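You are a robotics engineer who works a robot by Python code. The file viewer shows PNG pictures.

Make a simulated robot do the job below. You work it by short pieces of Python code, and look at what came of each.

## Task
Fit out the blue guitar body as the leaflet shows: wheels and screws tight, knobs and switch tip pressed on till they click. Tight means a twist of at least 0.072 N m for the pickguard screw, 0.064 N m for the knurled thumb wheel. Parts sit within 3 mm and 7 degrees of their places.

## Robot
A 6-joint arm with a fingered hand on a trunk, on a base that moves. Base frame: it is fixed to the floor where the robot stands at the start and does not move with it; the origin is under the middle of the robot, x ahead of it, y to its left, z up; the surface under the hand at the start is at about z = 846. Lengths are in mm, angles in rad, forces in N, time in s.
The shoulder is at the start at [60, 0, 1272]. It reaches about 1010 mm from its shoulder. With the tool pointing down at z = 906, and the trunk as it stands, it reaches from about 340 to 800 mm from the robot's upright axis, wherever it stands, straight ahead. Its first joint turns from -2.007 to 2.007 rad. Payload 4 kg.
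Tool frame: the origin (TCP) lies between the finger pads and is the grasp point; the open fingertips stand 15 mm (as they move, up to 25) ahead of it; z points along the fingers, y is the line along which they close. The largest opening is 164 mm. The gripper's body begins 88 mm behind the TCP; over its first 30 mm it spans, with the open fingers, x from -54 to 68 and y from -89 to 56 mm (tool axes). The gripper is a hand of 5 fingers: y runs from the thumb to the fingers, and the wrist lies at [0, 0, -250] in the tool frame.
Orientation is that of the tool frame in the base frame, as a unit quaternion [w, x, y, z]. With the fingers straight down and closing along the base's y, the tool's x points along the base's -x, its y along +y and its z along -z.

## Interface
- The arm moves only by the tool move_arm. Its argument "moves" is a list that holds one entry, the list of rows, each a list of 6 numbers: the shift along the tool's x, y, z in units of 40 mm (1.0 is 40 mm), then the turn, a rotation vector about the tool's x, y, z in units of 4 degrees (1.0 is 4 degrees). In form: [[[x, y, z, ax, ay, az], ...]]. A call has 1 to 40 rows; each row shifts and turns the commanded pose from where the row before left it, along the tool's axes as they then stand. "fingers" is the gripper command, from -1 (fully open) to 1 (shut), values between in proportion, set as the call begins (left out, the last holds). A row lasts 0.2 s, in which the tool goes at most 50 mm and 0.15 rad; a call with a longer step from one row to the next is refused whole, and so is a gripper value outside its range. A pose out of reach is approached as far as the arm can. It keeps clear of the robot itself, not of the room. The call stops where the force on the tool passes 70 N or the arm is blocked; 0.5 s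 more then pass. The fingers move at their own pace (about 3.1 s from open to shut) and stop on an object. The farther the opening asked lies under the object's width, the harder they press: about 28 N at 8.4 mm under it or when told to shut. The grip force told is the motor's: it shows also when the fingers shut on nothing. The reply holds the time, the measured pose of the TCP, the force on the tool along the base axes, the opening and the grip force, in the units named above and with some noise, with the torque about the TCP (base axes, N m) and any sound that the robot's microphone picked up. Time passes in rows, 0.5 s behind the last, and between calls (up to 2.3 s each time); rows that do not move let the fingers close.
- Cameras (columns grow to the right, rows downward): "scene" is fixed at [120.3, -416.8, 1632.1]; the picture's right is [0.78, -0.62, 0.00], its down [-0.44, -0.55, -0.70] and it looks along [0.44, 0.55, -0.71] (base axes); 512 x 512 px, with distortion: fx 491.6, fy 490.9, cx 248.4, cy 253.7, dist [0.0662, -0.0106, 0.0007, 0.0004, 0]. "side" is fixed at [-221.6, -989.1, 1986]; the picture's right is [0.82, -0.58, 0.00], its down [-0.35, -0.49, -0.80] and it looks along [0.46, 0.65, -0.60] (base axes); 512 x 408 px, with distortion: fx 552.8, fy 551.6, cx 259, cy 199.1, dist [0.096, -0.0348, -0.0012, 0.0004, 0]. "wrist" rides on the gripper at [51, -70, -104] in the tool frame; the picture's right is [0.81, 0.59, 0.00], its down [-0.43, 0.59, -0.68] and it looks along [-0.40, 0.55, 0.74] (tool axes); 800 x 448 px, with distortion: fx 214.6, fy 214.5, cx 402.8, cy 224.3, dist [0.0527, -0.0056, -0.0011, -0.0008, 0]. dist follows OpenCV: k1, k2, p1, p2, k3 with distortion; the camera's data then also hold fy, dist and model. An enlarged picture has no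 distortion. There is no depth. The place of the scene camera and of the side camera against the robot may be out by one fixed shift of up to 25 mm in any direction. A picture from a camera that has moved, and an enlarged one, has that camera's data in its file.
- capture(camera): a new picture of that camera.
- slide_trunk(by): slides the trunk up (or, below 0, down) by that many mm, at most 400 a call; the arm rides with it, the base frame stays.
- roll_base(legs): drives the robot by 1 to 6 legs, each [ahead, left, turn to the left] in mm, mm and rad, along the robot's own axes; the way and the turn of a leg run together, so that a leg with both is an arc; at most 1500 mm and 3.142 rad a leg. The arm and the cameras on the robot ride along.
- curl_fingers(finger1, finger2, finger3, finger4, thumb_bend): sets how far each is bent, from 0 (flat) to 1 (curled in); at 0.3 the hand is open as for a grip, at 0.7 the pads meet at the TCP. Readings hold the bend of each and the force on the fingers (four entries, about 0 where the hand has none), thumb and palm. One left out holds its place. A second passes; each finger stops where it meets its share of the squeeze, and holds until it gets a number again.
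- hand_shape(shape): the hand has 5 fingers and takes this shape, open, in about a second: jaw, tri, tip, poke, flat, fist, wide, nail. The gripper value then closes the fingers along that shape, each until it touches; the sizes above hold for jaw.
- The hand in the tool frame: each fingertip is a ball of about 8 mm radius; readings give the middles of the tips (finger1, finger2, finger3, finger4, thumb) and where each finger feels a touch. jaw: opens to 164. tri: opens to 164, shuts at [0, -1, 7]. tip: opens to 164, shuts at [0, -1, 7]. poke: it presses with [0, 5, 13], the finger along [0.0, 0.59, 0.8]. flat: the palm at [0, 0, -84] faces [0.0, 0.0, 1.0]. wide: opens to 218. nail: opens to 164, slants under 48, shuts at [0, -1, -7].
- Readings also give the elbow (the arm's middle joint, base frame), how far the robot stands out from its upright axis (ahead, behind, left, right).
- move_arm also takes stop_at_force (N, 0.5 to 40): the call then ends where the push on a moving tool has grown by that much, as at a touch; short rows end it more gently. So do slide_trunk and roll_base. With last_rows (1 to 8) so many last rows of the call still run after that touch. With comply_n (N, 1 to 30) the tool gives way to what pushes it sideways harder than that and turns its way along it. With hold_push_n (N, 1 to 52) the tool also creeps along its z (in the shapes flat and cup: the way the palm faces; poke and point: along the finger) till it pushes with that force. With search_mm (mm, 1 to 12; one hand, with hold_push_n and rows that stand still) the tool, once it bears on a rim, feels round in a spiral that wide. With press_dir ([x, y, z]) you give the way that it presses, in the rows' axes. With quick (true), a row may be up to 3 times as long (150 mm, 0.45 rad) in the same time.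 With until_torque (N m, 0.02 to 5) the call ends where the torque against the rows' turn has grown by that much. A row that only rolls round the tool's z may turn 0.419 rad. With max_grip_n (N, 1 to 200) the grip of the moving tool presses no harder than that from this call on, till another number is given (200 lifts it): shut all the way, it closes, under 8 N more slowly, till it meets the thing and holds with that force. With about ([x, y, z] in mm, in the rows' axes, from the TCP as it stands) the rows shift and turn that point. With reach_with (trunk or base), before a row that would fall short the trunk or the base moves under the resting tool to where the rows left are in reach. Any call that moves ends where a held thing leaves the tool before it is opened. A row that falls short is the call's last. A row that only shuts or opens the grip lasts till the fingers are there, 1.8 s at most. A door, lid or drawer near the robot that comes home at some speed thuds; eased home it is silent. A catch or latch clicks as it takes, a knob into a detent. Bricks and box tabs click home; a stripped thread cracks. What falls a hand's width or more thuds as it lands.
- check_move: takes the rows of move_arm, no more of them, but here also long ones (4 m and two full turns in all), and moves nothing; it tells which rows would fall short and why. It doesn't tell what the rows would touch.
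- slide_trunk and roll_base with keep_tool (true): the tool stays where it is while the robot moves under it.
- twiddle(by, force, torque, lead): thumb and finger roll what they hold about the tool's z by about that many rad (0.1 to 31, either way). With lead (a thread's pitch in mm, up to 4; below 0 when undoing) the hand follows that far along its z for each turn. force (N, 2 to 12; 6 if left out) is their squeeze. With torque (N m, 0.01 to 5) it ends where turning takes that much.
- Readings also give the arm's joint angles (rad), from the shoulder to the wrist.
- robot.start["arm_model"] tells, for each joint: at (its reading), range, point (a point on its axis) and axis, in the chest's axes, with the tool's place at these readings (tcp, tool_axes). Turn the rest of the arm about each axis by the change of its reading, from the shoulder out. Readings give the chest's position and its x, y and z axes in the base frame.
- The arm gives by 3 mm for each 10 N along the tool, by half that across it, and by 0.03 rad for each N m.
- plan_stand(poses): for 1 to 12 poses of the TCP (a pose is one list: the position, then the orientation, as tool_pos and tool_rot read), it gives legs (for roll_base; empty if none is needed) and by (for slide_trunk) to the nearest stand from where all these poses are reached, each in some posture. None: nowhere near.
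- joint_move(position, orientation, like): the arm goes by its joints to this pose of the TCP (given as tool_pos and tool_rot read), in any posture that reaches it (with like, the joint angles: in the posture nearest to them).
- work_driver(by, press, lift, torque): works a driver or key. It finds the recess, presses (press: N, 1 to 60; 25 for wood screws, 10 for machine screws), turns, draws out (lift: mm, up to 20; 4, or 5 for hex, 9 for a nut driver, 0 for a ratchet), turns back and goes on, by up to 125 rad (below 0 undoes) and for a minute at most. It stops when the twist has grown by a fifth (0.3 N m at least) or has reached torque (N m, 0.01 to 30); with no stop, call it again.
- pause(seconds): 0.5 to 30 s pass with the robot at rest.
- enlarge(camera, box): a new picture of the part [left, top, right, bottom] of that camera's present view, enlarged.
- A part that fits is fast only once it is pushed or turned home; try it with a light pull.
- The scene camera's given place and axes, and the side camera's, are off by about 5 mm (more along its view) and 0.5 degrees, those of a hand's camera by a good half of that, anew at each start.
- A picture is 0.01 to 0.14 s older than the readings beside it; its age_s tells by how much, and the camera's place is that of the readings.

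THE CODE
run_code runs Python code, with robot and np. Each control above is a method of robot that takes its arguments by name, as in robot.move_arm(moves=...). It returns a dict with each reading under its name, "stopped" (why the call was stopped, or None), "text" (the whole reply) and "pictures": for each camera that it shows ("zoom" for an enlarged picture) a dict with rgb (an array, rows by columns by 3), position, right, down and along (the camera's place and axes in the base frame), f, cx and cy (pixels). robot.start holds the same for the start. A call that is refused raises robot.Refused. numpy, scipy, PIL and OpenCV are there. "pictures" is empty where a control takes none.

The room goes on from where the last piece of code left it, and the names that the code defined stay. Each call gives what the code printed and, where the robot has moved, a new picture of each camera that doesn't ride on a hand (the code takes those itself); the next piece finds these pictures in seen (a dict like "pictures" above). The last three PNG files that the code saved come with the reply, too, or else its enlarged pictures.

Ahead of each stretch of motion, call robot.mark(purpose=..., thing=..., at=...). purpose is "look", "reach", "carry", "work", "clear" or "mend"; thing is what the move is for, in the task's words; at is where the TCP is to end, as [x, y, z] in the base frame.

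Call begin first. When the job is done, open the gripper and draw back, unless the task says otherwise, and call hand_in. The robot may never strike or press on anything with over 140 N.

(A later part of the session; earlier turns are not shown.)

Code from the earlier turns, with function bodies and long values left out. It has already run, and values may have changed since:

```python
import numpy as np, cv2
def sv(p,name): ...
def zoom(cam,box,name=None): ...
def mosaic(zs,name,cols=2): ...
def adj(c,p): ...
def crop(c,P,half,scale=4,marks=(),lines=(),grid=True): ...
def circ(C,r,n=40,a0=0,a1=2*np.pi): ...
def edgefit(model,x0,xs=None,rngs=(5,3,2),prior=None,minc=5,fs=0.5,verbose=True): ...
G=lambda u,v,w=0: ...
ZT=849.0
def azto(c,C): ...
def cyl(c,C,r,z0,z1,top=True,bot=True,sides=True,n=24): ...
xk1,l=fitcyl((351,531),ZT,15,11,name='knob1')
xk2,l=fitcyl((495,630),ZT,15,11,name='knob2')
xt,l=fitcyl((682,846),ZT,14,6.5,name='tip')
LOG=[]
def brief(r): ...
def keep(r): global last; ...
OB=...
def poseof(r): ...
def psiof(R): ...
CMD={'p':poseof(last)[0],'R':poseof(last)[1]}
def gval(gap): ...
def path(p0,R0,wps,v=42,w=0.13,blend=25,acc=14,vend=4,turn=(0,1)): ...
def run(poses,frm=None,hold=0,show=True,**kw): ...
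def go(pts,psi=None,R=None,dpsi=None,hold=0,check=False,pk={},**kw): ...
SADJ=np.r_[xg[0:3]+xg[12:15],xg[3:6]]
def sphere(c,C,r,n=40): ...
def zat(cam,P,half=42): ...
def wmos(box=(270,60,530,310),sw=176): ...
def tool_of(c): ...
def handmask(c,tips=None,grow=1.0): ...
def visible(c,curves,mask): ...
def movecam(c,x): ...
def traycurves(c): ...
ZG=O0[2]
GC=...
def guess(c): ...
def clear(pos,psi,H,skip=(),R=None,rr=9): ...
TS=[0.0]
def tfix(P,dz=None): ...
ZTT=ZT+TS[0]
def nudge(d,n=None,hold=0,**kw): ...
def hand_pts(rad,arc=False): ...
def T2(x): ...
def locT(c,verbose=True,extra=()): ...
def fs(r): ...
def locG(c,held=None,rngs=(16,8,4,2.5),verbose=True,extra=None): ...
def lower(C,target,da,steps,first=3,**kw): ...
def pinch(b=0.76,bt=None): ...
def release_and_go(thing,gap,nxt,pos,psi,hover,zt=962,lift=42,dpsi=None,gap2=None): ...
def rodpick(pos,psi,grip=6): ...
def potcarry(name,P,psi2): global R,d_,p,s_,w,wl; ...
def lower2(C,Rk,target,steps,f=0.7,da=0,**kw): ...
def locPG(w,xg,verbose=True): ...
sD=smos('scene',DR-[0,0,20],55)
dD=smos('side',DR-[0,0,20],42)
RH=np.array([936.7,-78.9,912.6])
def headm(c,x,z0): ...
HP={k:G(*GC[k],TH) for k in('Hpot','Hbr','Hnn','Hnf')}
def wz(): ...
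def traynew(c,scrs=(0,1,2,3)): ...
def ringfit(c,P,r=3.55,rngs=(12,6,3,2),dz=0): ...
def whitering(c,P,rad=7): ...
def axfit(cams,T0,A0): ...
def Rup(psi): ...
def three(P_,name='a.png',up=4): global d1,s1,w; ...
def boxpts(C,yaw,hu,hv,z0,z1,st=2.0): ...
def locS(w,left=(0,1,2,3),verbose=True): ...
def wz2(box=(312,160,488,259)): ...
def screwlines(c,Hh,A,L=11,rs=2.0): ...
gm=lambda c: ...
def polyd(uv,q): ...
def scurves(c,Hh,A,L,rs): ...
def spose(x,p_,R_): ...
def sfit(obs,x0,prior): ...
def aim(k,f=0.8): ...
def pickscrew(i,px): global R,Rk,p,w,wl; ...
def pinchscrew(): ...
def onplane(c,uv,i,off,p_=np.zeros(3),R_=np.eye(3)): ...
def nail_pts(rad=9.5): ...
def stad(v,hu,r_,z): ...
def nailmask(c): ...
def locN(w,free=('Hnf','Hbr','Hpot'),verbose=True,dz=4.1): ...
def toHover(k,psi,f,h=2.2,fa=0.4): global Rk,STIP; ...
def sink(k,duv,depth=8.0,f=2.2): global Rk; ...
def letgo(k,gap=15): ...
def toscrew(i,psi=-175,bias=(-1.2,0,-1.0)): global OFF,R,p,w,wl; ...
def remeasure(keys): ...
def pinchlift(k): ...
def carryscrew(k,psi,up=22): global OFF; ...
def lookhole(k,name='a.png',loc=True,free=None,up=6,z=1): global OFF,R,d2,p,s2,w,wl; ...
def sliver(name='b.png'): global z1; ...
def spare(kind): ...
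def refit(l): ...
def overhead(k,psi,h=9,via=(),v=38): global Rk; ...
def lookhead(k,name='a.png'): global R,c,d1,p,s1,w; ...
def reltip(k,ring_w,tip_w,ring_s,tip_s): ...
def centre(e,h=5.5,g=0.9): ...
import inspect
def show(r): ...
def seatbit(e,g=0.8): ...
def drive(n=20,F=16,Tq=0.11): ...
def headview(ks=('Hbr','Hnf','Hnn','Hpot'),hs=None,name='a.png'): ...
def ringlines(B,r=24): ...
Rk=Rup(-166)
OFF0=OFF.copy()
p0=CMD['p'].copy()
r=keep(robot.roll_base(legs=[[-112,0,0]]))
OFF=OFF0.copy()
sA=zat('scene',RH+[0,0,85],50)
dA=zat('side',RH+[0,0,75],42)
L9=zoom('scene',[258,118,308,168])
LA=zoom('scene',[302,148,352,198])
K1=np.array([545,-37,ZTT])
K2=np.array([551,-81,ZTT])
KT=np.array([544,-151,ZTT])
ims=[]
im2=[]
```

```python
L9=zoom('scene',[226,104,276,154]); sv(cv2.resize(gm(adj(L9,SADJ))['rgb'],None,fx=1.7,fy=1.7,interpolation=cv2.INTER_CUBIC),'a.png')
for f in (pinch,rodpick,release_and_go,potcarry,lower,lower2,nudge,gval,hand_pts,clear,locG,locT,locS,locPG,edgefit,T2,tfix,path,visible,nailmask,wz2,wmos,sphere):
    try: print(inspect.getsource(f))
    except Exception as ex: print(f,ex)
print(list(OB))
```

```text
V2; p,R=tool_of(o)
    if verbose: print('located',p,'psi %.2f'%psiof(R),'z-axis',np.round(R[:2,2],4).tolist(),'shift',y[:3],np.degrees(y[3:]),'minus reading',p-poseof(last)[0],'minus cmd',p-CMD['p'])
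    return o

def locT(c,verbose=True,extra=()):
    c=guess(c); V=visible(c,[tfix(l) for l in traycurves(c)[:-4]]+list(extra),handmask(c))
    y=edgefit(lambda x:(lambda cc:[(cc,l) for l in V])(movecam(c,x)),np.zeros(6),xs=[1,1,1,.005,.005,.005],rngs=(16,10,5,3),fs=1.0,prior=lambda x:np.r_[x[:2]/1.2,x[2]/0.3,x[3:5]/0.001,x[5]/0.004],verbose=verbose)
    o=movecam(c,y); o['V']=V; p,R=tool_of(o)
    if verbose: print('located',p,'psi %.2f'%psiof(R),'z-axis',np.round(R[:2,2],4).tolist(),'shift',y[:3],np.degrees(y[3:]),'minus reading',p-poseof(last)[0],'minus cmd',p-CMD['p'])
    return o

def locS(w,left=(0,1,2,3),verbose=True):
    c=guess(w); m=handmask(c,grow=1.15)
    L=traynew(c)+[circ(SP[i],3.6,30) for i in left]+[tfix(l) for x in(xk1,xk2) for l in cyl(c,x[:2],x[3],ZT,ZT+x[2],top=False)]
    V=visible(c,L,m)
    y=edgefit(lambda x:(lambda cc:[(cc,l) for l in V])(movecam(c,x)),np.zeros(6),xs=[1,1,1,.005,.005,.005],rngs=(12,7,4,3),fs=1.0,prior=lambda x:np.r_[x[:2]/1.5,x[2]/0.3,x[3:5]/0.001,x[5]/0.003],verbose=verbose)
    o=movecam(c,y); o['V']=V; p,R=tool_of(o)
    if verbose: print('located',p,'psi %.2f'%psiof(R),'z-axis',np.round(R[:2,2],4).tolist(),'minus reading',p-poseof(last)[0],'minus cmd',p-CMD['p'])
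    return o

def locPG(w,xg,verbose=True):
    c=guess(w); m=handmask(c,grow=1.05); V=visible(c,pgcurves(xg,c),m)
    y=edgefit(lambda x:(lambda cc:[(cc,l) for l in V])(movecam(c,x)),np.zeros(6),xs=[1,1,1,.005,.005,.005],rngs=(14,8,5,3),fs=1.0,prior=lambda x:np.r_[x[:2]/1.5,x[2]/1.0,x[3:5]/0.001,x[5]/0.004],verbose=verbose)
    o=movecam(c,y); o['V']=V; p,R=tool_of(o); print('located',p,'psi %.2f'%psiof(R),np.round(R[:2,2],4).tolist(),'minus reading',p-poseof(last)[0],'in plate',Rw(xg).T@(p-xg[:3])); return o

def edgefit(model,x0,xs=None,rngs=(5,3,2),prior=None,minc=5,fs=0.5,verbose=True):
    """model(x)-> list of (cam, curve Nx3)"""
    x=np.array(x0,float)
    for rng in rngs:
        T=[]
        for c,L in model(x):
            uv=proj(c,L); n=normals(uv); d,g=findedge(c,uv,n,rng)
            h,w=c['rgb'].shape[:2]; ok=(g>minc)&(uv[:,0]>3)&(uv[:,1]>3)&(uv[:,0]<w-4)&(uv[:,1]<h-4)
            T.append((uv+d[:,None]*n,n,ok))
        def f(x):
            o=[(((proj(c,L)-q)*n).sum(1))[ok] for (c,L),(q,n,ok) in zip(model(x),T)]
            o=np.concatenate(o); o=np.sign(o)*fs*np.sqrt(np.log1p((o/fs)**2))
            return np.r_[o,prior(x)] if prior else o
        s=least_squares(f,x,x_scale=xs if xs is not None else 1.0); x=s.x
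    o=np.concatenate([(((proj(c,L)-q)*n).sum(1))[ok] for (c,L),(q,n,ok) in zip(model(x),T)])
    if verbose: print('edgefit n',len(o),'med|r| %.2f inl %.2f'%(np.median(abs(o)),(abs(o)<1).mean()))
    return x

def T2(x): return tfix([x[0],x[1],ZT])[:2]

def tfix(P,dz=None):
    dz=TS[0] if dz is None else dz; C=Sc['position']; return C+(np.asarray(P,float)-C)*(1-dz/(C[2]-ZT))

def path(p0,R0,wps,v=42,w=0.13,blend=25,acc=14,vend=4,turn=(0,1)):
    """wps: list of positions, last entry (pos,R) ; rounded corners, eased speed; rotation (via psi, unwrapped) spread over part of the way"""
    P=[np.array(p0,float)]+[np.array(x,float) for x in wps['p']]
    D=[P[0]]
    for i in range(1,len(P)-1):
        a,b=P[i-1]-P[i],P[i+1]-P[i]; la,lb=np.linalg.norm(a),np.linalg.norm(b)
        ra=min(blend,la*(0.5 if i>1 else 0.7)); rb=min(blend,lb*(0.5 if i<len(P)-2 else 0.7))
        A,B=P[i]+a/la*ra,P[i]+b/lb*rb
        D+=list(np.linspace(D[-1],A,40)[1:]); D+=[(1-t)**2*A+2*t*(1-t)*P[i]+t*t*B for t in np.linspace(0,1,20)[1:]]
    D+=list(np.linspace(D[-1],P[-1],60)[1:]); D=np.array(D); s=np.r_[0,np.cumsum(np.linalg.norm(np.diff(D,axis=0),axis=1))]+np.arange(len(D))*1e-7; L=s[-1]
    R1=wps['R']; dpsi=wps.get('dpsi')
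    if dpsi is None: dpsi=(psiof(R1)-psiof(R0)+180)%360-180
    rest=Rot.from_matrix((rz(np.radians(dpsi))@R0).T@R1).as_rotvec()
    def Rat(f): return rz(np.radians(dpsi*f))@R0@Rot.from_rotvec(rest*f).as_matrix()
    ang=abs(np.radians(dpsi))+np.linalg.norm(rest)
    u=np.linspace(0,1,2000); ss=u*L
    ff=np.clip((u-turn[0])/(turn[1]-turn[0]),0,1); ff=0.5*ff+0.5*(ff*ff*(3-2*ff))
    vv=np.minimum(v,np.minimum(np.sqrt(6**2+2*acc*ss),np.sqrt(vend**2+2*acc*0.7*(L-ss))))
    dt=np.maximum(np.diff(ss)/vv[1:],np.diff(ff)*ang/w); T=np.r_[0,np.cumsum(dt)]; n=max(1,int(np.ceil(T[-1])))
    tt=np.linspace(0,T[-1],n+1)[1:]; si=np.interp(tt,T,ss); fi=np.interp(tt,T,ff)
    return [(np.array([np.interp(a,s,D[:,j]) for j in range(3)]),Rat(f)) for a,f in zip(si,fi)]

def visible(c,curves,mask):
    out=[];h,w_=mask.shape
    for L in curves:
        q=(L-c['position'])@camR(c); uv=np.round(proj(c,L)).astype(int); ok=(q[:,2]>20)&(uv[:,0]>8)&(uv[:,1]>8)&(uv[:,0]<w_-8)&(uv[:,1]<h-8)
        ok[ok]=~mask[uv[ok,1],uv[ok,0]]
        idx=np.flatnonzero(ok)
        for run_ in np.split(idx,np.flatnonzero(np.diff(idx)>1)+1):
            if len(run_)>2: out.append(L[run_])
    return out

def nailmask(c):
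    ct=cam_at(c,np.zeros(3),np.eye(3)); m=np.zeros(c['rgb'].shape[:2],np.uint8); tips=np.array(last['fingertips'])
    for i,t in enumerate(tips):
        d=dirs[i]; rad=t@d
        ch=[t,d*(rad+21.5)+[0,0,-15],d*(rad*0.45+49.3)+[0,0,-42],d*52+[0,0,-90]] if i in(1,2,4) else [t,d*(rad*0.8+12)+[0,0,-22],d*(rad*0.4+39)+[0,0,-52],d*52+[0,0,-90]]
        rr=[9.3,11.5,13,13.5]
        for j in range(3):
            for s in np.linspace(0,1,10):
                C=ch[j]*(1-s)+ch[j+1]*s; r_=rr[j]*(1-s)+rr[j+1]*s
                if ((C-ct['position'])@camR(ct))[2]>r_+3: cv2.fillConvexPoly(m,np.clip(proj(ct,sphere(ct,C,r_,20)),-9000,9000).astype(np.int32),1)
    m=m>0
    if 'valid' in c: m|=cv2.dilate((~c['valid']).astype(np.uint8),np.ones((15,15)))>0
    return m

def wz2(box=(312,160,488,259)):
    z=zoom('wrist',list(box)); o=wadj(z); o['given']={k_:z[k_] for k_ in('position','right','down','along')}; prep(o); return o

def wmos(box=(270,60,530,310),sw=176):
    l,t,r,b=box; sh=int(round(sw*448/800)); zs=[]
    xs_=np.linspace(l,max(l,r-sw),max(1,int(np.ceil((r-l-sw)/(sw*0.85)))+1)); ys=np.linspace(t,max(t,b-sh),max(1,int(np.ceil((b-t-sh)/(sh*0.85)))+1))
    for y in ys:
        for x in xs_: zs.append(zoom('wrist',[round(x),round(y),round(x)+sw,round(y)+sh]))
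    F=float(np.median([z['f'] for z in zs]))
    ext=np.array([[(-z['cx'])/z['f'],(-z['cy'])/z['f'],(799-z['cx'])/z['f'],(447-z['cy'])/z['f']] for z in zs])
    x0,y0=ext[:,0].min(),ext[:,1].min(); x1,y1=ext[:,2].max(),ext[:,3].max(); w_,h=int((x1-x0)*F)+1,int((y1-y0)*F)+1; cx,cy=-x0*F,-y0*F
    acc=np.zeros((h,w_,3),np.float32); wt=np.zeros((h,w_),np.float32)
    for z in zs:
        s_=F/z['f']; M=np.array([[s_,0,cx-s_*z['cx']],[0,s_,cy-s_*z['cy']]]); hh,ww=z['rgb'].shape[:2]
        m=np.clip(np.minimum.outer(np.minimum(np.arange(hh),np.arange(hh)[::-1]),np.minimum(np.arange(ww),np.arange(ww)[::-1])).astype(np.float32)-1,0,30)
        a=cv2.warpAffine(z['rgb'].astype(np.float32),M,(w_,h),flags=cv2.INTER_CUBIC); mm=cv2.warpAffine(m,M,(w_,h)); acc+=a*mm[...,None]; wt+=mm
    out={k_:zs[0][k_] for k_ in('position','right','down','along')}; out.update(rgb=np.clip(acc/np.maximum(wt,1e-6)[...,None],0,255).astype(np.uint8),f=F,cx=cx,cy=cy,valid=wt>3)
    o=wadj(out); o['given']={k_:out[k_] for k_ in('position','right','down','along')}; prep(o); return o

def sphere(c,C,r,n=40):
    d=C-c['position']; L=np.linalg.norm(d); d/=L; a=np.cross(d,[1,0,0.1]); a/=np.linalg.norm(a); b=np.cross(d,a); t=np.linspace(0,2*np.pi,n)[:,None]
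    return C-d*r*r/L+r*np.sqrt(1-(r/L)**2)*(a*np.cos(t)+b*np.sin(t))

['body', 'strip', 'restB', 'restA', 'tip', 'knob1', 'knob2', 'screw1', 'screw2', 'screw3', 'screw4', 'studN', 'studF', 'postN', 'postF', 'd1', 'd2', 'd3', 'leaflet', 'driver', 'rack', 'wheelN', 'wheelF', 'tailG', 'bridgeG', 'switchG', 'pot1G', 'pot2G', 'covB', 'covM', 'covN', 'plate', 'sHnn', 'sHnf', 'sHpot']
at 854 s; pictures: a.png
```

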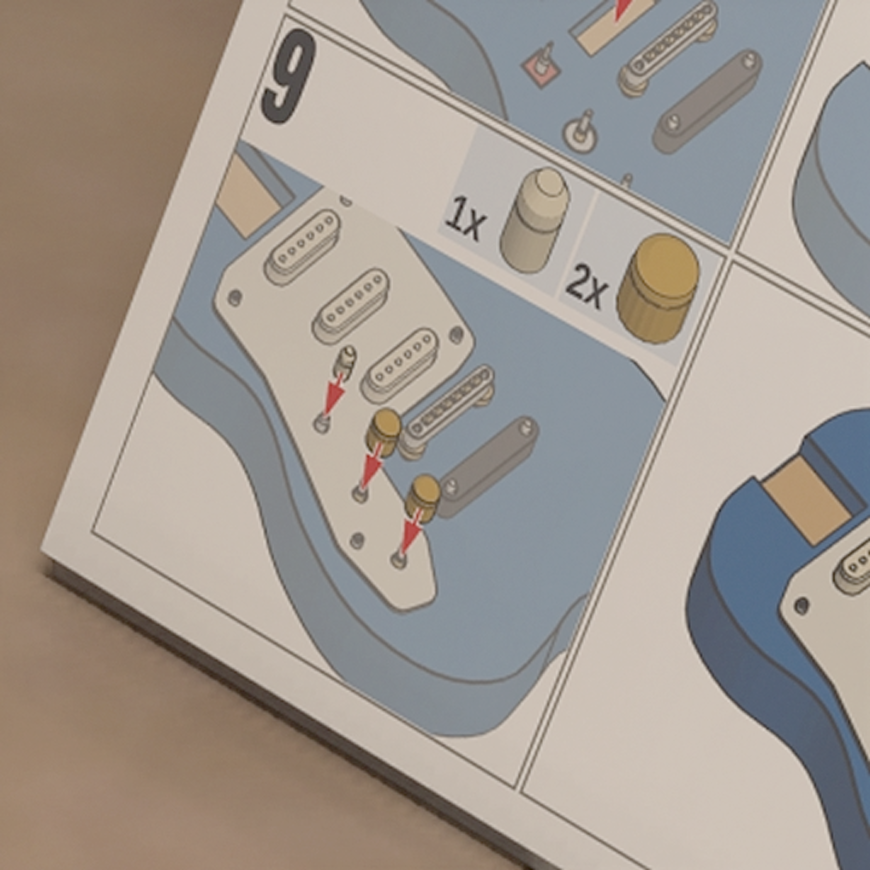

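```python
print(xk1,xk2,xt,ZT,ZTT,TS)
for r in LOG:
    if 215<r['t']<300: print(r['t'],r['tool_pos'],'psi %.0f'%psiof(poseof(r)[1]),r.get('shape'),'gap',r['finger_gap'],'b',r.get('bend'),'ff',r.get('finger forces'),(r['stopped'] or '')[:30])
```

```text
[546.41 -35.72  16.19  10.88] [552.61 -80.07  16.42  10.83] [ 545.52 -149.84   10.36    6.11] 849.0 851.2 [2.2]
216.1 [635.3, 222.2, 907.4] psi -115 tip gap 17.2 b [0.17, 0.68, 0.66, 0.27, 0.66] ff [0.0, 3.2, 6.1, 0.0, 8.3, 0.0] 
218.6 [632.6, 221.1, 906.9] psi -22 tip gap 28.0 b [0.0, 0.64, 0.63, 0.0, 0.63] ff [0.0, 0.1, 0.0, 0.1, 0.0, 0.0] 
220.3 [632.4, 221.0, 906.4] psi -22 tip gap 18.0 b [0.18, 0.66, 0.66, 0.19, 0.66] ff [0.1, 3.9, 5.0, 0.0, 8.3, 0.0] 
221.8 [635.5, 221.7, 911.4] psi -115 tip gap 18.7 b [0.25, 0.69, 0.69, 0.25, 0.66] ff [0.0, 1.5, 5.1, 0.0, 7.4, 0.0] 
225.0 [634.7, 221.1, 907.8] psi -45 tip gap 26.0 b [0.0, 0.64, 0.63, 0.0, 0.64] ff [0.0, 0.0, 0.0, 0.1, 0.1, 0.0] 
226.9 [634.7, 220.2, 907.3] psi -45 tip gap 16.8 b [0.24, 0.66, 0.66, 0.23, 0.66] ff [0.1, 5.9, 6.1, 0.1, 10.2, 0.0] 
229.4 [631.9, 221.4, 907.1] psi -85 tip gap 17.2 b [0.27, 0.66, 0.66, 0.27, 0.66] ff [0.1, 6.1, 6.9, 0.0, 10.4, 0.1] 
229.9 [631.9, 221.5, 907.0] psi -85 tip gap 17.4 b [0.27, 0.66, 0.66, 0.27, 0.66] ff [0.1, 6.8, 6.9, 0.0, 10.6, 0.0] 
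230.4 [631.9, 221.4, 907.0] psi -85 tip gap 17.3 b [0.27, 0.66, 0.66, 0.27, 0.66] ff [0.1, 6.7, 6.9, 0.0, 10.5, 0.0] 
230.9 [632.0, 221.5, 907.0] psi -85 tip gap 17.2 b [0.27, 0.66, 0.66, 0.27, 0.66] ff [0.0, 7.4, 7.0, 0.0, 10.5, 0.1] 
231.4 [632.0, 221.5, 907.0] psi -85 tip gap 17.2 b [0.27, 0.66, 0.66, 0.27, 0.66] ff [0.0, 7.5, 7.0, 0.0, 10.5, 0.0] 
232.9 [632.3, 221.7, 907.0] psi -85 tip gap 31.0 b [0.0, 0.62, 0.62, 0.01, 0.62] ff [0.0, 0.1, 0.0, 0.0, 0.0, 0.0] 
237.3 [620.2, -164.2, 899.2] psi -18 tip gap 31.0 b [0.0, 0.62, 0.62, 0.0, 0.62] ff [0.0, 0.0, 0.0, 0.1, 0.0, 0.0] 
239.1 [621.0, -163.0, 863.0] psi -18 tip gap 31.0 b [0.0, 0.62, 0.62, 0.0, 0.62] ff [0.1, 0.1, 0.1, 0.0, 0.0, 0.0] 
240.3 [619.5, -161.6, 864.5] psi -18 fingers gap 99.9 b [0.0, 0.64, 0.64, 0.0, 0.68] ff [0.0, 1.8, 2.2, 0.1, 4.4, 0.1] 
241.5 [619.4, -162.6, 894.6] psi -18 fingers gap 100.3 b [0.0, 0.63, 0.64, 0.0, 0.69] ff [0.0, 2.0, 1.9, 0.0, 3.9, 0.0] 
245.6 [608.1, 174.0, 931.8] psi 7 fingers gap 100.6 b [0.0, 0.63, 0.64, 0.0, 0.69] ff [0.0, 2.0, 2.0, 0.0, 4.0, 0.0] 
248.8 [606.3, 173.5, 908.4] psi 7 fingers gap 100.6 b [0.0, 0.63, 0.64, 0.0, 0.69] ff [0.0, 2.2, 2.2, 0.0, 4.6, 0.0] stopped in row 14: the force o
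250.4 [604.0, 174.0, 909.7] psi 7 tip gap 30.6 b [0.0, 0.62, 0.62, 0.0, 0.63] ff [0.0, 0.0, 0.1, 0.0, 0.0, 0.0] 
255.2 [682.1, -134.7, 900.0] psi -84 tip gap 30.6 b [0.0, 0.62, 0.62, 0.08, 0.63] ff [0.0, 0.0, 0.0, 0.0, 0.1, 0.1] 
257.2 [685.4, -136.1, 862.9] psi -84 tip gap 23.9 b [0.0, 0.64, 0.64, 0.0, 0.64] ff [0.0, 0.0, 0.1, 0.0, 0.1, 0.0] 
258.5 [683.8, -136.7, 864.2] psi -84 fingers gap 101.5 b [0.0, 0.67, 0.67, 0.0, 0.69] ff [0.0, 1.7, 2.6, 0.0, 5.6, 0.0] 
259.7 [684.9, -136.3, 892.6] psi -84 fingers gap 102.5 b [0.0, 0.67, 0.67, 0.0, 0.69] ff [0.0, 2.2, 2.6, 0.0, 4.1, 0.1] 
264.5 [603.2, 214.8, 936.4] psi -173 fingers gap 102.5 b [0.0, 0.67, 0.67, 0.0, 0.7] ff [0.0, 2.0, 2.5, 0.0, 4.0, 0.1] 
265.9 [599.4, 221.6, 934.2] psi -172 fingers gap 102.5 b [0.0, 0.67, 0.67, 0.0, 0.7] ff [0.0, 2.1, 2.2, 0.0, 4.1, 0.0] 
268.5 [598.2, 222.1, 920.6] psi -172 fingers gap 102.5 b [0.0, 0.67, 0.67, 0.0, 0.7] ff [0.0, 1.8, 2.5, 0.0, 4.2, 0.0] stopped in row 10: the force o
270.0 [598.3, 222.0, 920.9] psi -172 tip gap 25.8 b [0.0, 0.63, 0.64, 0.0, 0.64] ff [0.1, 0.1, 0.0, 0.1, 0.1, 0.1] 
274.4 [594.7, -113.7, 901.6] psi -110 tip gap 25.5 b [0.0, 0.63, 0.64, 0.0, 0.64] ff [0.0, 0.0, 0.1, 0.0, 0.0, 0.1] 
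275.7 [594.8, -114.4, 880.4] psi -110 tip gap 12.3 b [0.0, 0.66, 0.66, 0.0, 0.67] ff [0.1, 0.1, 0.0, 0.0, 0.0, 0.0] 
277.4 [595.0, -114.4, 880.7] psi -110 tip gap 0.1 b [0.17, 0.69, 0.69, 0.17, 0.7] ff [0.0, 3.5, 1.9, 0.0, 4.9, 0.0] 
282.2 [509.6, 257.9, 932.9] psi -124 tip gap 0.1 b [0.21, 0.69, 0.69, 0.15, 0.7] ff [0.0, 3.0, 2.7, 0.1, 4.7, 0.1] 
283.4 [509.4, 258.6, 927.4] psi -119 tip gap 0.1 b [0.21, 0.69, 0.69, 0.15, 0.7] ff [0.1, 2.5, 3.0, 0.1, 4.5, 0.0] 
286.2 [510.7, 257.9, 910.6] psi -118 tip gap 0.1 b [0.22, 0.69, 0.7, 0.17, 0.7] ff [0.1, 2.6, 4.1, 0.0, 5.4, 0.0] stopped in row 12: the force o
287.7 [510.8, 258.0, 910.4] psi -118 tip gap 18.1 b [0.11, 0.66, 0.66, 0.02, 0.65] ff [0.0, 0.0, 0.1, 0.0, 0.0, 0.1] 
291.5 [641.5, -50.6, 901.9] psi -50 tip gap 18.1 b [0.1, 0.66, 0.66, 0.0, 0.65] ff [0.0, 0.0, 0.0, 0.0, 0.1, 0.0] 
292.8 [643.0, -49.2, 879.9] psi -50 tip gap 18.1 b [0.1, 0.66, 0.66, 0.0, 0.65] ff [0.0, 0.0, 0.1, 0.0, 0.1, 0.0] 
294.7 [642.9, -49.2, 880.1] psi -50 tip gap 3.2 b [0.16, 0.7, 0.69, 0.17, 0.69] ff [0.0, 1.8, 3.2, 0.0, 3.4, 0.0] 
298.6 [505.3, 203.5, 928.8] psi -85 tip gap 3.2 b [0.23, 0.7, 0.69, 0.24, 0.69] ff [0.0, 1.2, 4.6, 0.0, 4.8, 0.1]
at 854 s; pictures: none, as the robot has not moved
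```

```python
PARTS={}; ims=[]
for nm,P,r0,hs in (('knob1',K1,10.9,(12.0,15.2)),('knob2',K2,10.9,(12.0,15.2)),('tip',KT,6.1,(10.0,12.8))):
    a=zat('scene',P+[0,0,9],14); b=zat('side',P+[0,0,9],14)
    def mod(x,cams=(a,b)):
        L=[]
        for c_ in cams:
            az=azto(c_,P)
            L+=[(c_,l) for l in cyl(c_,x[:2],x[2],ZTT,ZTT+x[3],top=False)]+[(c_,circ([x[0],x[1],ZTT+x[3]],x[2]-0.1,14,az-1,az+1)),(c_,circ([x[0],x[1],ZTT+x[4]],x[5],14,az-1,az+1))]
            if nm!='tip': L+=[(c_,circ([x[0],x[1],ZTT+x[4]],x[5],8,az+s_*1.2,az+s_*2)) for s_ in(-1,1)]
        return L
    x=edgefit(mod,[P[0],P[1],r0,hs[0],hs[1],r0-0.3],rngs=(9,6,3,2)); PARTS[nm]=x; print(nm,x)
    ims+=[crop(gm(a),P+[0,0,9],140,2,lines=[l for c_,l in mod(x,(a,))],marks=[np.r_[x[:2],ZTT+17]]),crop(gm(b),P+[0,0,9],93,3,lines=[l for c_,l in mod(x,(b,))],marks=[np.r_[x[:2],ZTT+17]])]
mosaic(ims[::2]+ims[1::2],'a.png',3)
SH={}; ims=[]
for k,r0,h0,rt in (('sw',2,20.3,1.1),('P1',3,19.5,1.9),('P2',3,19.5,1.9)):
    P=G(*GC[k],0); a=zat('scene',P+[0,0,10],14); b=zat('side',P+[0,0,10],14)
    def mod(x,cams=(a,b)):
        L=[]
        for c_ in cams:
            L+=[(c_,l) for l in cyl(c_,x[:2],r0,ZG+11,ZG+18.5,top=False,bot=False)]+[(c_,circ([x[0],x[1],ZG+x[2]],x[3],20))]
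        return L
    x=edgefit(mod,[P[0]+0.5,P[1]-0.3,h0,rt],rngs=(5,3,2),prior=lambda x:np.r_[(x[2]-h0)/0.3]); SH[k]=np.r_[x[:2],ZG+x[2]]; print(k,x,x[:2]-P[:2])
    ims+=[crop(gm(a),P+[0,0,14],70,4,lines=[l for c_,l in mod(x,(a,))]),crop(gm(b),P+[0,0,14],56,5,lines=[l for c_,l in mod(x,(b,))])]
mosaic(ims[::2]+ims[1::2],'b.png',3)
```

```text
edgefit n 136 med|r| 0.64 inl 0.68
knob1 [544.97 -37.23  11.    12.66  16.62  10.74]
edgefit n 136 med|r| 0.65 inl 0.68
knob2 [551.7  -80.94  11.51  12.54  15.8   10.73]
edgefit n 98 med|r| 0.42 inl 0.85
tip [ 544.16 -150.83    6.25   10.91   10.78    6.06]
edgefit n 64 med|r| 0.24 inl 0.97
sw [512.15 254.59  20.29   1.03] [ 0.65 -0.08]
edgefit n 64 med|r| 0.23 inl 0.98
P1 [506.71 198.26  19.48   1.82] [ 0.46 -0.21]
edgefit n 64 med|r| 0.35 inl 0.98
P2 [503.13 144.52  19.35   1.81] [ 0.53 -0.11]
at 854 s; pictures: a.png, b.png
```

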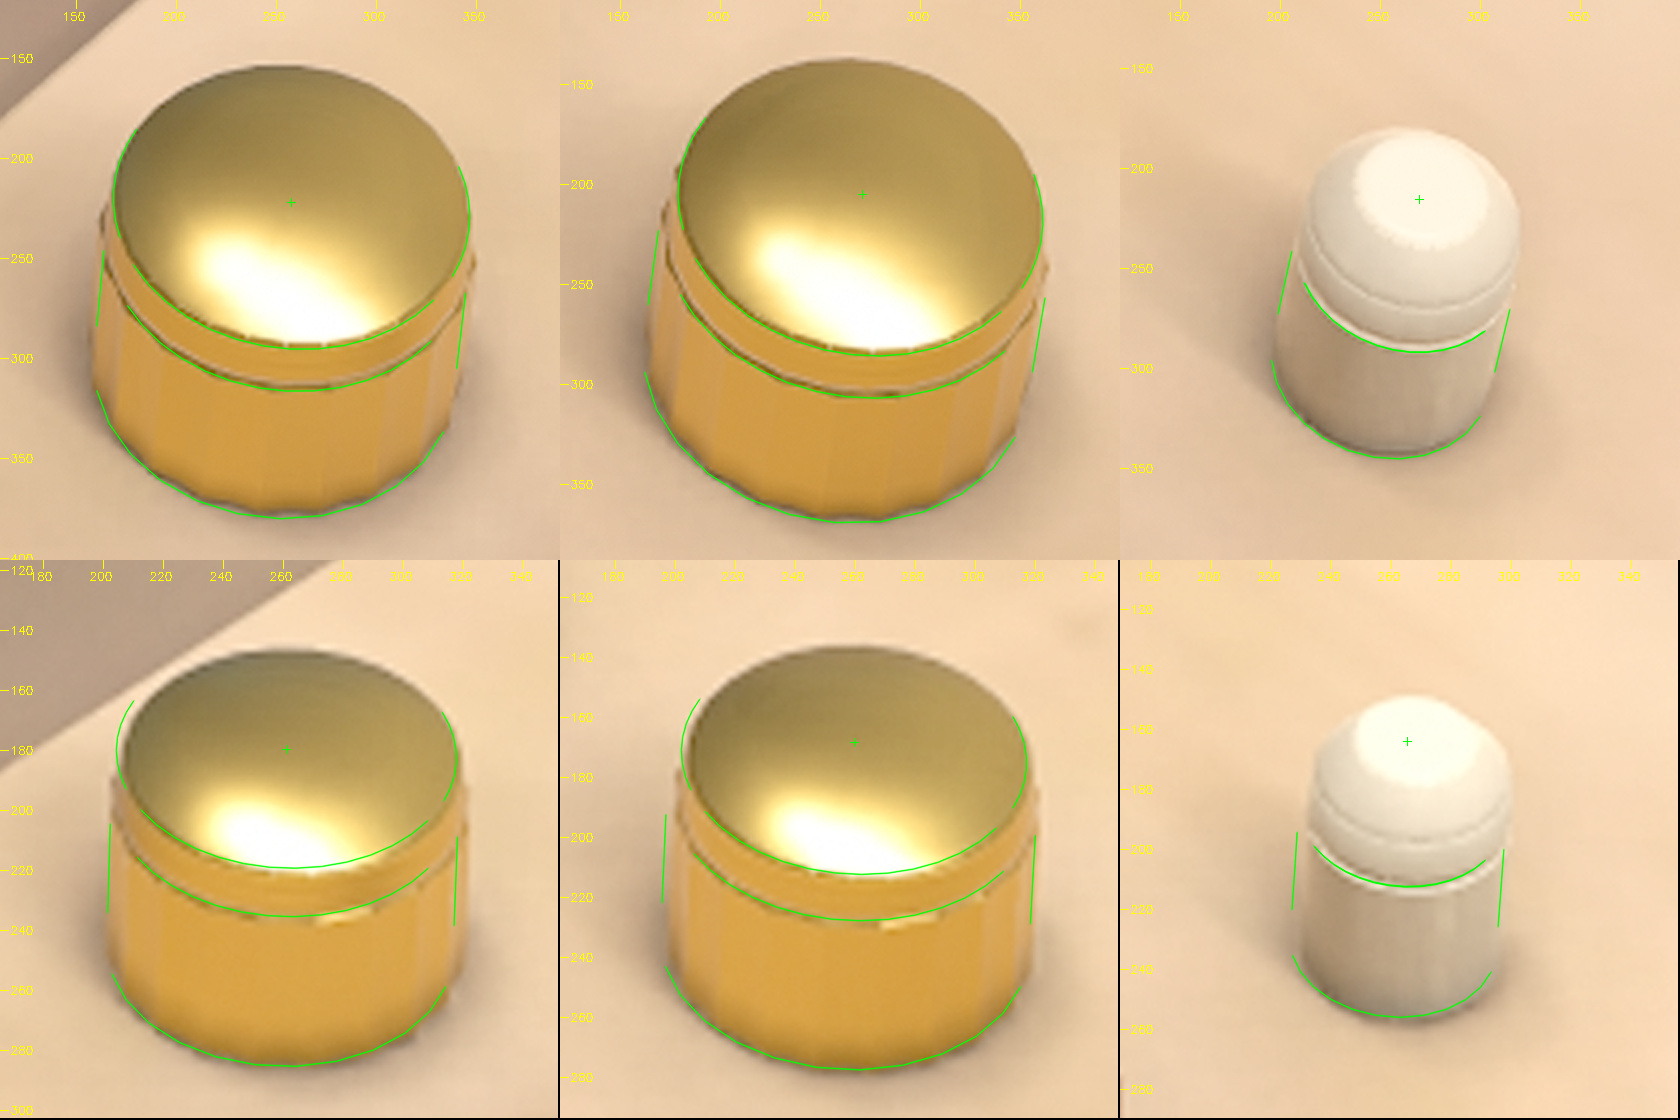

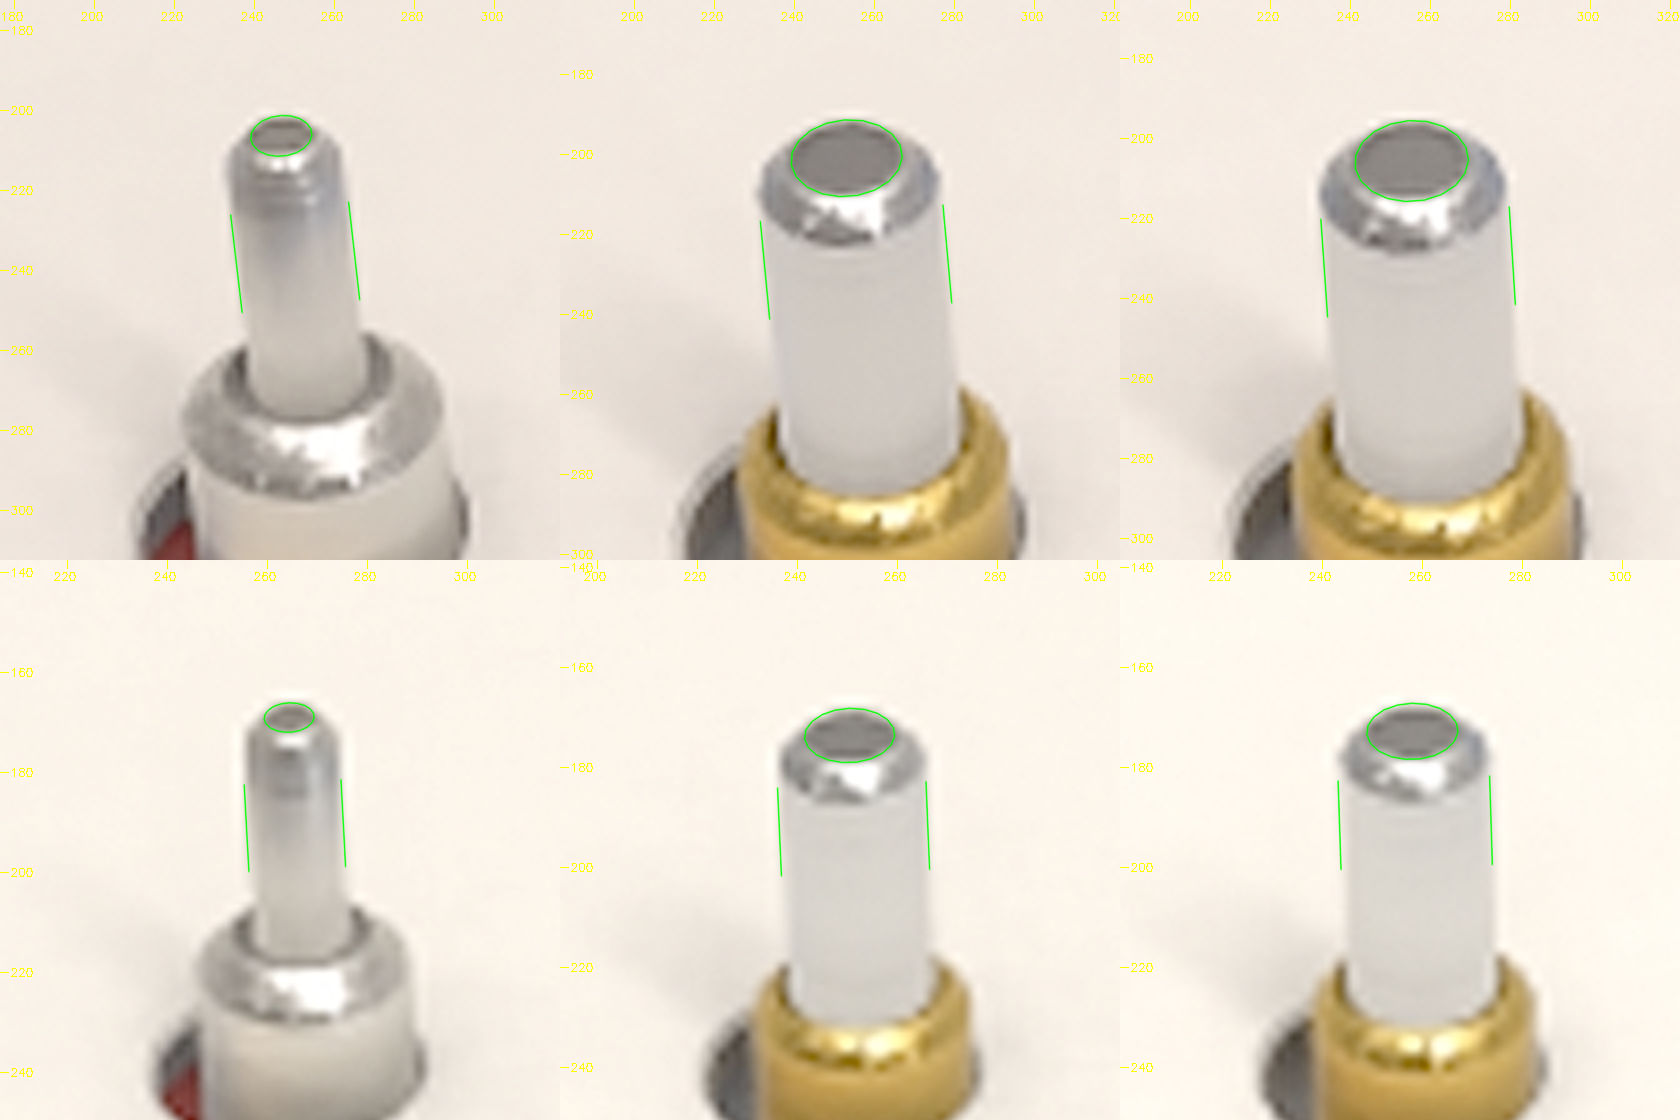

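```python
def cylcloud(C,r,z0,z1):
    return np.vstack([circ(np.r_[C[:2],z],r,24) for z in np.linspace(z0,z1,6)]+[circ(np.r_[C[:2],z1],rr_,16) for rr_ in (r*0.6,r*0.2)])
for k in ('screw1','screw2','screw3','screw4','sHnn','sHnf','sHpot','driver'): OB.pop(k,None)
for k in HP: OB['s'+k]=cylcloud(HP[k],4.5,HP[k][2],HP[k][2]+4.7)
PK={'knob1':np.array([545,-37.2,ZTT]),'knob2':np.array([551.4,-81.1,ZTT]),'tip':np.array([544.2,-150.8,ZTT])}
OB['knob1']=cylcloud(PK['knob1'],11.3,ZTT,ZTT+17); OB['knob2']=cylcloud(PK['knob2'],11.3,ZTT,ZTT+17); OB['tip']=cylcloud(PK['tip'],6.2,ZTT,ZTT+17)
for k in('restA','restB','strip','d1','d2','d3'): print(k,OB[k].min(0),OB[k].max(0))
def table(pos,radopen,skip,psis):
    for ps in psis:
        a=clear(pos,ps,hand_pts(radopen,arc=True),skip=skip); print(ps,a)
print('tip pick'); table(PK['tip']+[0,0,17.5],20,('tip','plate'),range(-170,-60,10))
print('tip place'); table(np.r_[SH['sw'][:2],ZG+9.5+17.5],20,('switchG','plate','body'),range(-150,-60,10))
```

```text
restA [ 495.12 -240.84  859.18] [ 529.02 -231.87  859.18]
restB [ 489.55 -196.2   859.18] [ 524.45 -188.22  859.18]
strip [ 477.08 -160.59  864.67] [514.97 -25.98 864.67]
d1 [473.01  36.3  870.2 ] [491.01  54.3  870.2 ]
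d2 [744.32  69.02 870.2 ] [762.32  87.02 870.2 ]
d3 [457.64 291.51 870.2 ] [475.64 309.51 870.2 ]
tip pick
-170 [(10.6, 'restB'), (25.9, 'strip')]
-160 [(12.0, 'restB'), (28.5, 'strip')]
-150 [(11.6, 'strip'), (28.6, 'strip')]
-140 [(7.5, 'strip'), (21.2, 'knob2')]
-130 [(4.0, 'strip'), (10.5, 'knob2')]
-120 [(1.7, 'strip'), (2.9, 'knob2')]
-110 [(-0.5, 'strip'), (-6.4, 'knob1')]
-100 [(-1.4, 'strip'), (-4.4, 'restA')]
-90 [(-2.6, 'strip'), (-4.5, 'restA')]
-80 [(-2.3, 'strip'), (-8.0, 'strip')]
-70 [(-2.2, 'strip'), (-8.0, 'strip')]
tip place
-150 [(17.1, 'pot1G'), (0.5, 'covM')]
-140 [(18.0, 'pot1G'), (7.4, 'covM')]
-130 [(17.2, 'covB'), (5.2, 'covN')]
-120 [(16.8, 'covB'), (10.4, 'covN')]
-110 [(17.5, 'covB'), (9.6, 'sHnn')]
-100 [(19.5, 'covB'), (7.8, 'sHpot')]
-90 [(22.3, 'covB'), (5.9, 'sHpot')]
-80 [(21.0, 'covB'), (0.7, 'pot2G')]
-70 [(18.6, 'covB'), (4.8, 'pot2G')]
at 854 s; pictures: none, as the robot has not moved
```

```python
OBs=dict(OB)
OB['tipG']=cylcloud(SH['sw'],6.2,ZG+9.5,ZG+26.5)
print('knob1 pick (knob2 there)'); table(PK['knob1']+[0,0,17],24,('knob1','tip','plate'),range(-200,-20,15))
print('knob2 pick (knob1 there)'); table(PK['knob2']+[0,0,17],24,('knob2','tip','plate'),range(-200,-20,15))
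print('knob2 pick (alone)'); table(PK['knob2']+[0,0,17],24,('knob2','knob1','tip','plate'),range(-200,-20,15))
print('knob1 pick (alone)'); table(PK['knob1']+[0,0,17],24,('knob2','knob1','tip','plate'),range(-200,-20,15))
print('P1'); table(np.r_[SH['P1'][:2],ZG+7+17],24,('pot1G','plate','body'),range(-190,-40,10))
OB['k1G']=cylcloud(SH['P1'],11.3,ZG+7,ZG+24)
print('P2'); table(np.r_[SH['P2'][:2],ZG+7+17],24,('pot2G','plate','body'),range(-190,-40,10))
OB.pop('k1G'); OB.pop('tipG')
```

```text
knob1 pick (knob2 there)
-200 [(-4.9, 'knob2'), (8.6, 'd1')]
-185 [(-0.1, 'knob2'), (22.9, 'strip')]
-170 [(5.6, 'knob2'), (14.3, 'strip')]
-155 [(-1.3, 'knob2'), (11.9, 'body')]
-140 [(-5.4, 'knob2'), (-4.6, 'body')]
-125 [(-4.3, 'knob2'), (-8.2, 'body')]
-110 [(1.3, 'knob2'), (-8.1, 'body')]
-95 [(6.0, 'strip'), (-8.5, 'body')]
-80 [(5.5, 'strip'), (-7.5, 'body')]
-65 [(6.8, 'strip'), (-7.0, 'd1')]
-50 [(9.9, 'strip'), (18.7, 'd1')]
-35 [(10.3, 'knob2'), (18.0, 'strip')]
knob2 pick (knob1 there)
-200 [(2.7, 'knob1'), (-3.3, 'strip')]
-185 [(-3.4, 'knob1'), (2.9, 'strip')]
-170 [(-5.2, 'knob1'), (11.8, 'strip')]
-155 [(-2.5, 'knob1'), (14.6, 'strip')]
-140 [(4.3, 'knob1'), (11.5, 'strip')]
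-125 [(12.1, 'knob1'), (2.7, 'strip')]
-110 [(9.5, 'strip'), (-7.4, 'strip')]
-95 [(7.2, 'strip'), (-0.7, 'strip')]
-80 [(6.6, 'strip'), (8.1, 'restB')]
-65 [(7.3, 'knob1'), (4.6, 'strip')]
-50 [(-0.2, 'knob1'), (-3.4, 'strip')]
-35 [(-5.0, 'knob1'), (6.9, 'strip')]
knob2 pick (alone)
-200 [(9.4, 'strip'), (-3.3, 'strip')]
-185 [(13.7, 'strip'), (2.9, 'strip')]
-170 [(19.8, 'strip'), (11.8, 'strip')]
-155 [(27.3, 'strip'), (14.6, 'strip')]
-140 [(19.7, 'strip'), (11.5, 'strip')]
-125 [(13.7, 'strip'), (2.7, 'strip')]
-110 [(9.5, 'strip'), (-7.4, 'strip')]
-95 [(7.2, 'strip'), (-0.7, 'strip')]
-80 [(6.6, 'strip'), (8.1, 'restB')]
-65 [(8.0, 'strip'), (4.6, 'strip')]
-50 [(11.1, 'strip'), (-3.4, 'strip')]
-35 [(16.1, 'strip'), (6.9, 'strip')]
knob1 pick (alone)
-200 [(8.4, 'strip'), (8.6, 'd1')]
-185 [(12.7, 'strip'), (22.9, 'strip')]
-170 [(18.9, 'strip'), (14.3, 'strip')]
-155 [(24.3, 'body'), (11.9, 'body')]
-140 [(20.6, 'strip'), (-4.6, 'body')]
-125 [(13.3, 'strip'), (-8.2, 'body')]
-110 [(8.4, 'strip'), (-8.1, 'body')]
-95 [(6.0, 'strip'), (-8.5, 'body')]
-80 [(5.5, 'strip'), (-7.5, 'body')]
-65 [(6.8, 'strip'), (-7.0, 'd1')]
-50 [(9.9, 'strip'), (18.7, 'd1')]
-35 [(14.9, 'strip'), (18.0, 'strip')]
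P1
-190 [(5.4, 'sHpot'), (-8.6, 'bridgeG')]
-180 [(5.7, 'sHpot'), (-0.2, 'bridgeG')]
-170 [(7.3, 'sHpot'), (0.6, 'covB')]
-160 [(9.9, 'sHpot'), (-2.7, 'covB')]
-150 [(10.9, 'pot2G'), (-2.6, 'covB')]
-140 [(11.6, 'pot2G'), (6.0, 'covB')]
-130 [(12.9, 'bridgeG'), (7.9, 'covM')]
-120 [(11.3, 'bridgeG'), (18.0, 'tipG')]
-110 [(11.6, 'bridgeG'), (17.4, 'tipG')]
-100 [(13.4, 'bridgeG'), (21.0, 'tipG')]
-90 [(16.2, 'wheelN'), (27.7, 'tipG')]
-80 [(13.1, 'sHpot'), (25.2, 'pot2G')]
-70 [(9.7, 'sHpot'), (25.7, 'pot2G')]
-60 [(7.2, 'sHpot'), (29.9, 'pot2G')]
-50 [(5.6, 'sHpot'), (36.6, 'pot2G')]
P2
-190 [(2.4, 'k1G'), (-3.1, 'tailG')]
-180 [(2.2, 'k1G'), (-3.2, 'tailG')]
-170 [(4.0, 'k1G'), (4.2, 'bridgeG')]
-160 [(5.6, 'sHpot'), (-7.4, 'bridgeG')]
-150 [(3.7, 'sHpot'), (-7.8, 'bridgeG')]
-140 [(2.8, 'sHpot'), (1.4, 'wheelN')]
-130 [(3.3, 'sHpot'), (13.8, 'covB')]
-120 [(4.9, 'sHpot'), (-0.8, 'tipG')]
-110 [(7.6, 'sHpot'), (-8.1, 'tipG')]
-100 [(10.9, 'sHpot'), (9.1, 'tipG')]
-90 [(14.6, 'sHpot'), (24.2, 'k1G')]
-80 [(16.1, 'k1G'), (31.6, 'k1G')]
-70 [(10.7, 'k1G'), (36.5, 'd1')]
-60 [(6.2, 'k1G'), (44.4, 'd1')]
-50 [(3.0, 'k1G'), (48.7, 'sHpot')]
at 854 s; pictures: none, as the robot has not moved
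```

```python
HG=11.0  # ball centres above the part's bottom
posT=PK['tip']+[0,0,HG+6.5]
robot.mark(purpose='reach',thing='switch tip',at=(posT-OFF).tolist())
r=keep(robot.hand_shape(shape='tip')); brief(r)
r=go([[posT[0]+45,posT[1]+12,950],posT+[0,0,19]],-145,hold=1,fingers=gval(25),max_grip_n=6,pk=dict(blend=45,v=36,acc=8)); fs(r)
w=wmos((280,70,530,320)); c=guess(w)
s1=zat('scene',PK['tip']+[0,0,14],25); d1=zat('side',PK['tip']+[0,0,14],25)
def tipcurves(c_,C,Rk=np.eye(3),r=6.15):
    C=np.asarray(C,float); a=azto(c_,C); L=cyl(c_,C,r,C[2],C[2]+10.9,top=False)+[circ(C+[0,0,10.9],r-0.1,14,a-1.2,a+1.2),circ(C+[0,0,14],5.9,14,a-1.2,a+1.2),circ(C+[0,0,17],3.5,20)]
    return [(l-C)@Rk.T+C for l in L]
sv(crop(gm(c),PK['tip']+[0,0,10],230,2,lines=tipcurves(c,PK['tip'])+traynew(c)),'a.png'); mosaic([gm(s1),gm(d1)],'b.png',2)
```

```text
t 854.8 pos [ 813.4  -75.6 1095. ] psi -166.1 z-axis [0.01, -0.003, -1.0] F [-0.2, 1.4, -0.2] T [0.0, 0.0, 0.01] gap 155.8 grip 0.0 stopped: None
t 858.3 pos [ 543.9 -146.6  880. ] psi -145.3 z-axis [0.006, 0.006, -1.0] F [0.0, -0.4, 0.8] T [-0.03, -0.03, 0.03] gap 24.5 grip 0.2 stopped: None
   bend [0.0, 0.65, 0.65, 0.09, 0.64] forces [0.0, 0.0, 0.1, 0.1, 0.0, 0.1] tips [[111.8, -36.6, -10.0], [11.3, 14.2, 6.3], [-11.1, 15.8, 6.3], [-108.4, -35.1, -6.6], [0.1, -20.3, 5.5]] touch None
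at 858 s; pictures: scene, side, a.png, b.png
```

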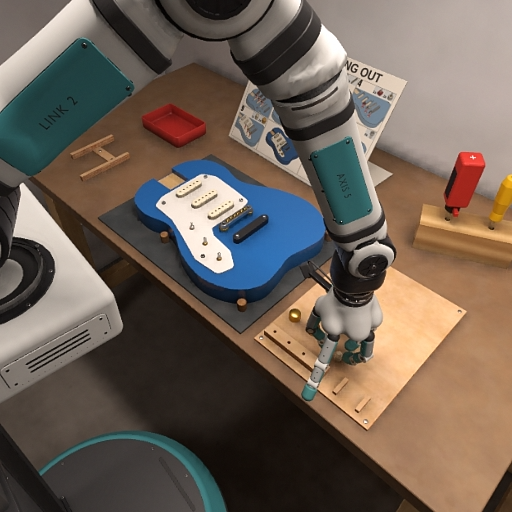

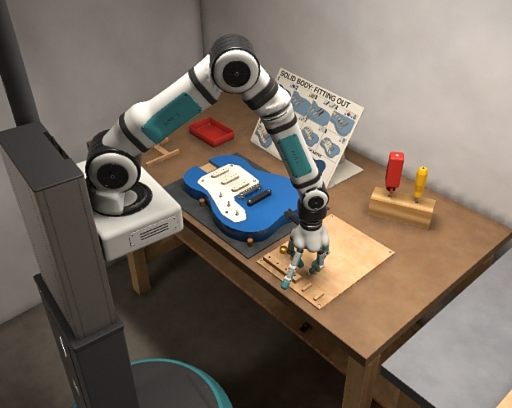

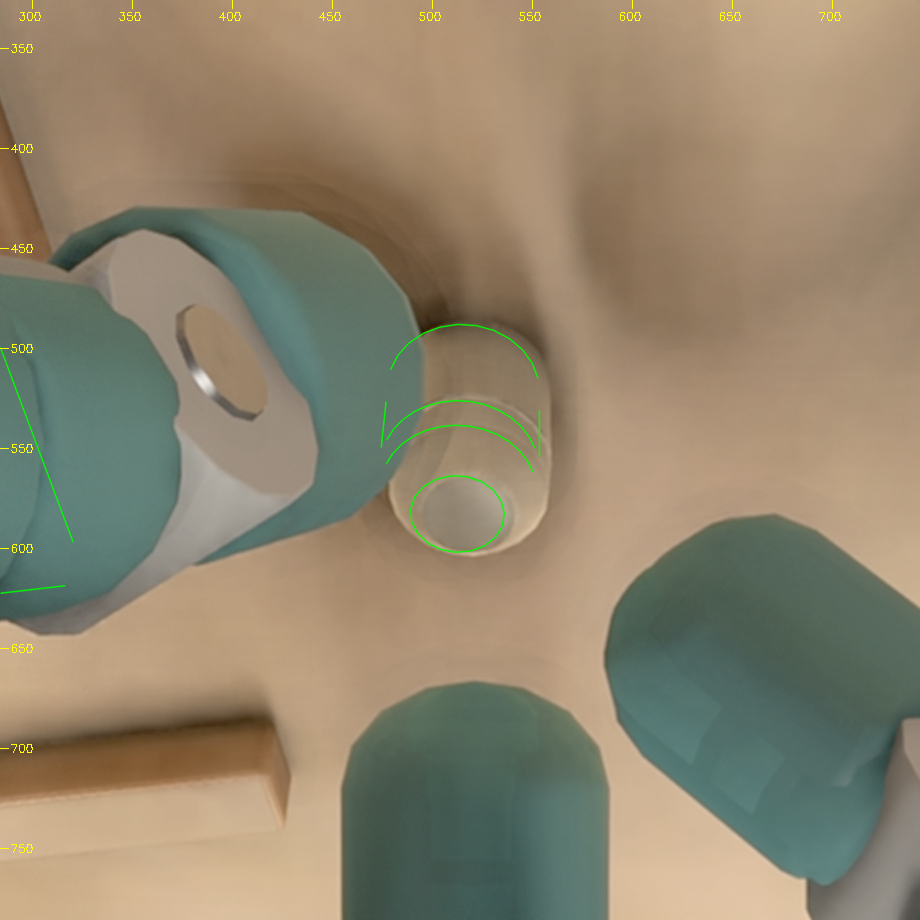

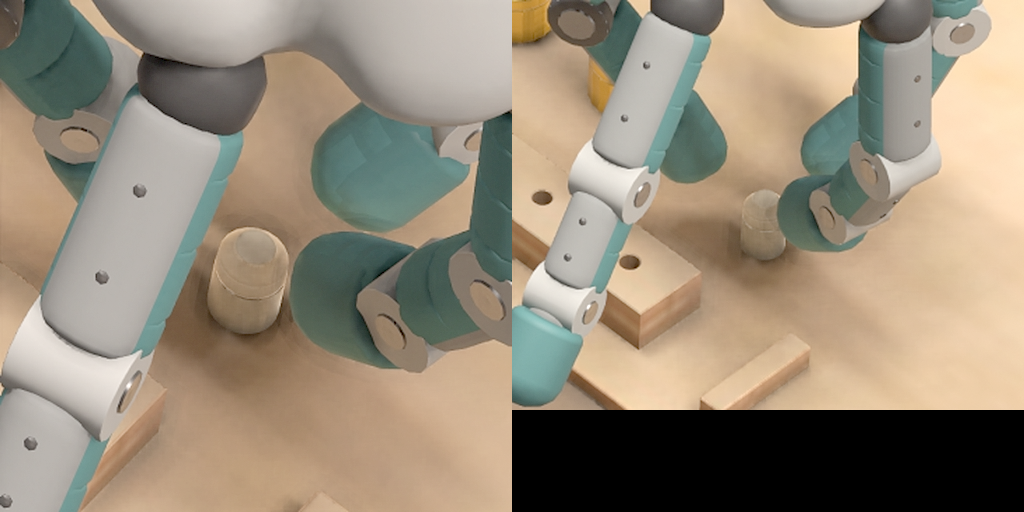

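```python
def knobcurves(c_,C,Rk=np.eye(3),bot=True):
    C=np.asarray(C,float); a=azto(c_,C); L=cyl(c_,C,11.2,C[2],C[2]+12.6,top=False,bot=bot)+[circ(C+[0,0,12.6],11.1,14,a-1.2,a+1.2),circ(C+[0,0,16.2],10.75,40)]
    return [(l-C)@Rk.T+C for l in L]
def locK(w,parts,dz=4.2,sz=0.5):
    c=guess(w); m=handmask(c,grow=1.05); z0=poseof(last)[0][2]+dz-tool_of(c)[0][2]
    L=traynew(c)+[tfix(l) for l in traycurves(c)[:-4]][:0]
    for k in parts: L+=(tipcurves if k=='tip' else knobcurves)(c,PK[k])
    V=visible(c,L,m)
    y=edgefit(lambda x:(lambda cc:[(cc,l) for l in V])(movecam(c,x)),[0,0,z0,0,0,0],xs=[1,1,1,.005,.005,.005],rngs=(12,7,4,3),fs=1.0,prior=lambda x:np.r_[x[:2]/1.5,(x[2]-z0)/sz,x[3:5]/0.001,x[5]/0.003])
    o=movecam(c,y); o['V']=V; p,R=tool_of(o)
    print('located',p,'psi %.2f'%psiof(R),np.round(R[:2,2],4).tolist(),'minus reading',p-poseof(last)[0],'minus cmd',p-CMD['p']); return o
w=wmos((180,30,560,330)); wl=locK(w,('tip','knob1','knob2')); p,R=tool_of(wl)
im=crop(gm(wl),(wl['rgb'].shape[1]/2,wl['rgb'].shape[0]/2),(wl['rgb'].shape[1]//2,wl['rgb'].shape[0]//2),1,lines=wl['V']); sv(im,'a.png')
tips=np.array(last['fingertips'])@R.T+p
mosaic([crop(gm(s1),PK['tip']+[0,0,14],240,1.6,lines=[sphere(s1,t,7.6) for t in tips[[1,2,4]]]),crop(gm(d1),PK['tip']+[0,0,14],160,2.4,lines=[sphere(d1,t,7.6) for t in tips[[1,2,4]]])],'b.png',2)
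```

```text
edgefit n 142 med|r| 0.56 inl 0.69
located [ 544.98 -149.69  884.79] psi -145.12 [0.0058, 0.0075] minus reading [ 1.08 -3.09  4.79] minus cmd [ 0.78  1.11 -2.91]
at 858 s; pictures: a.png, b.png
```

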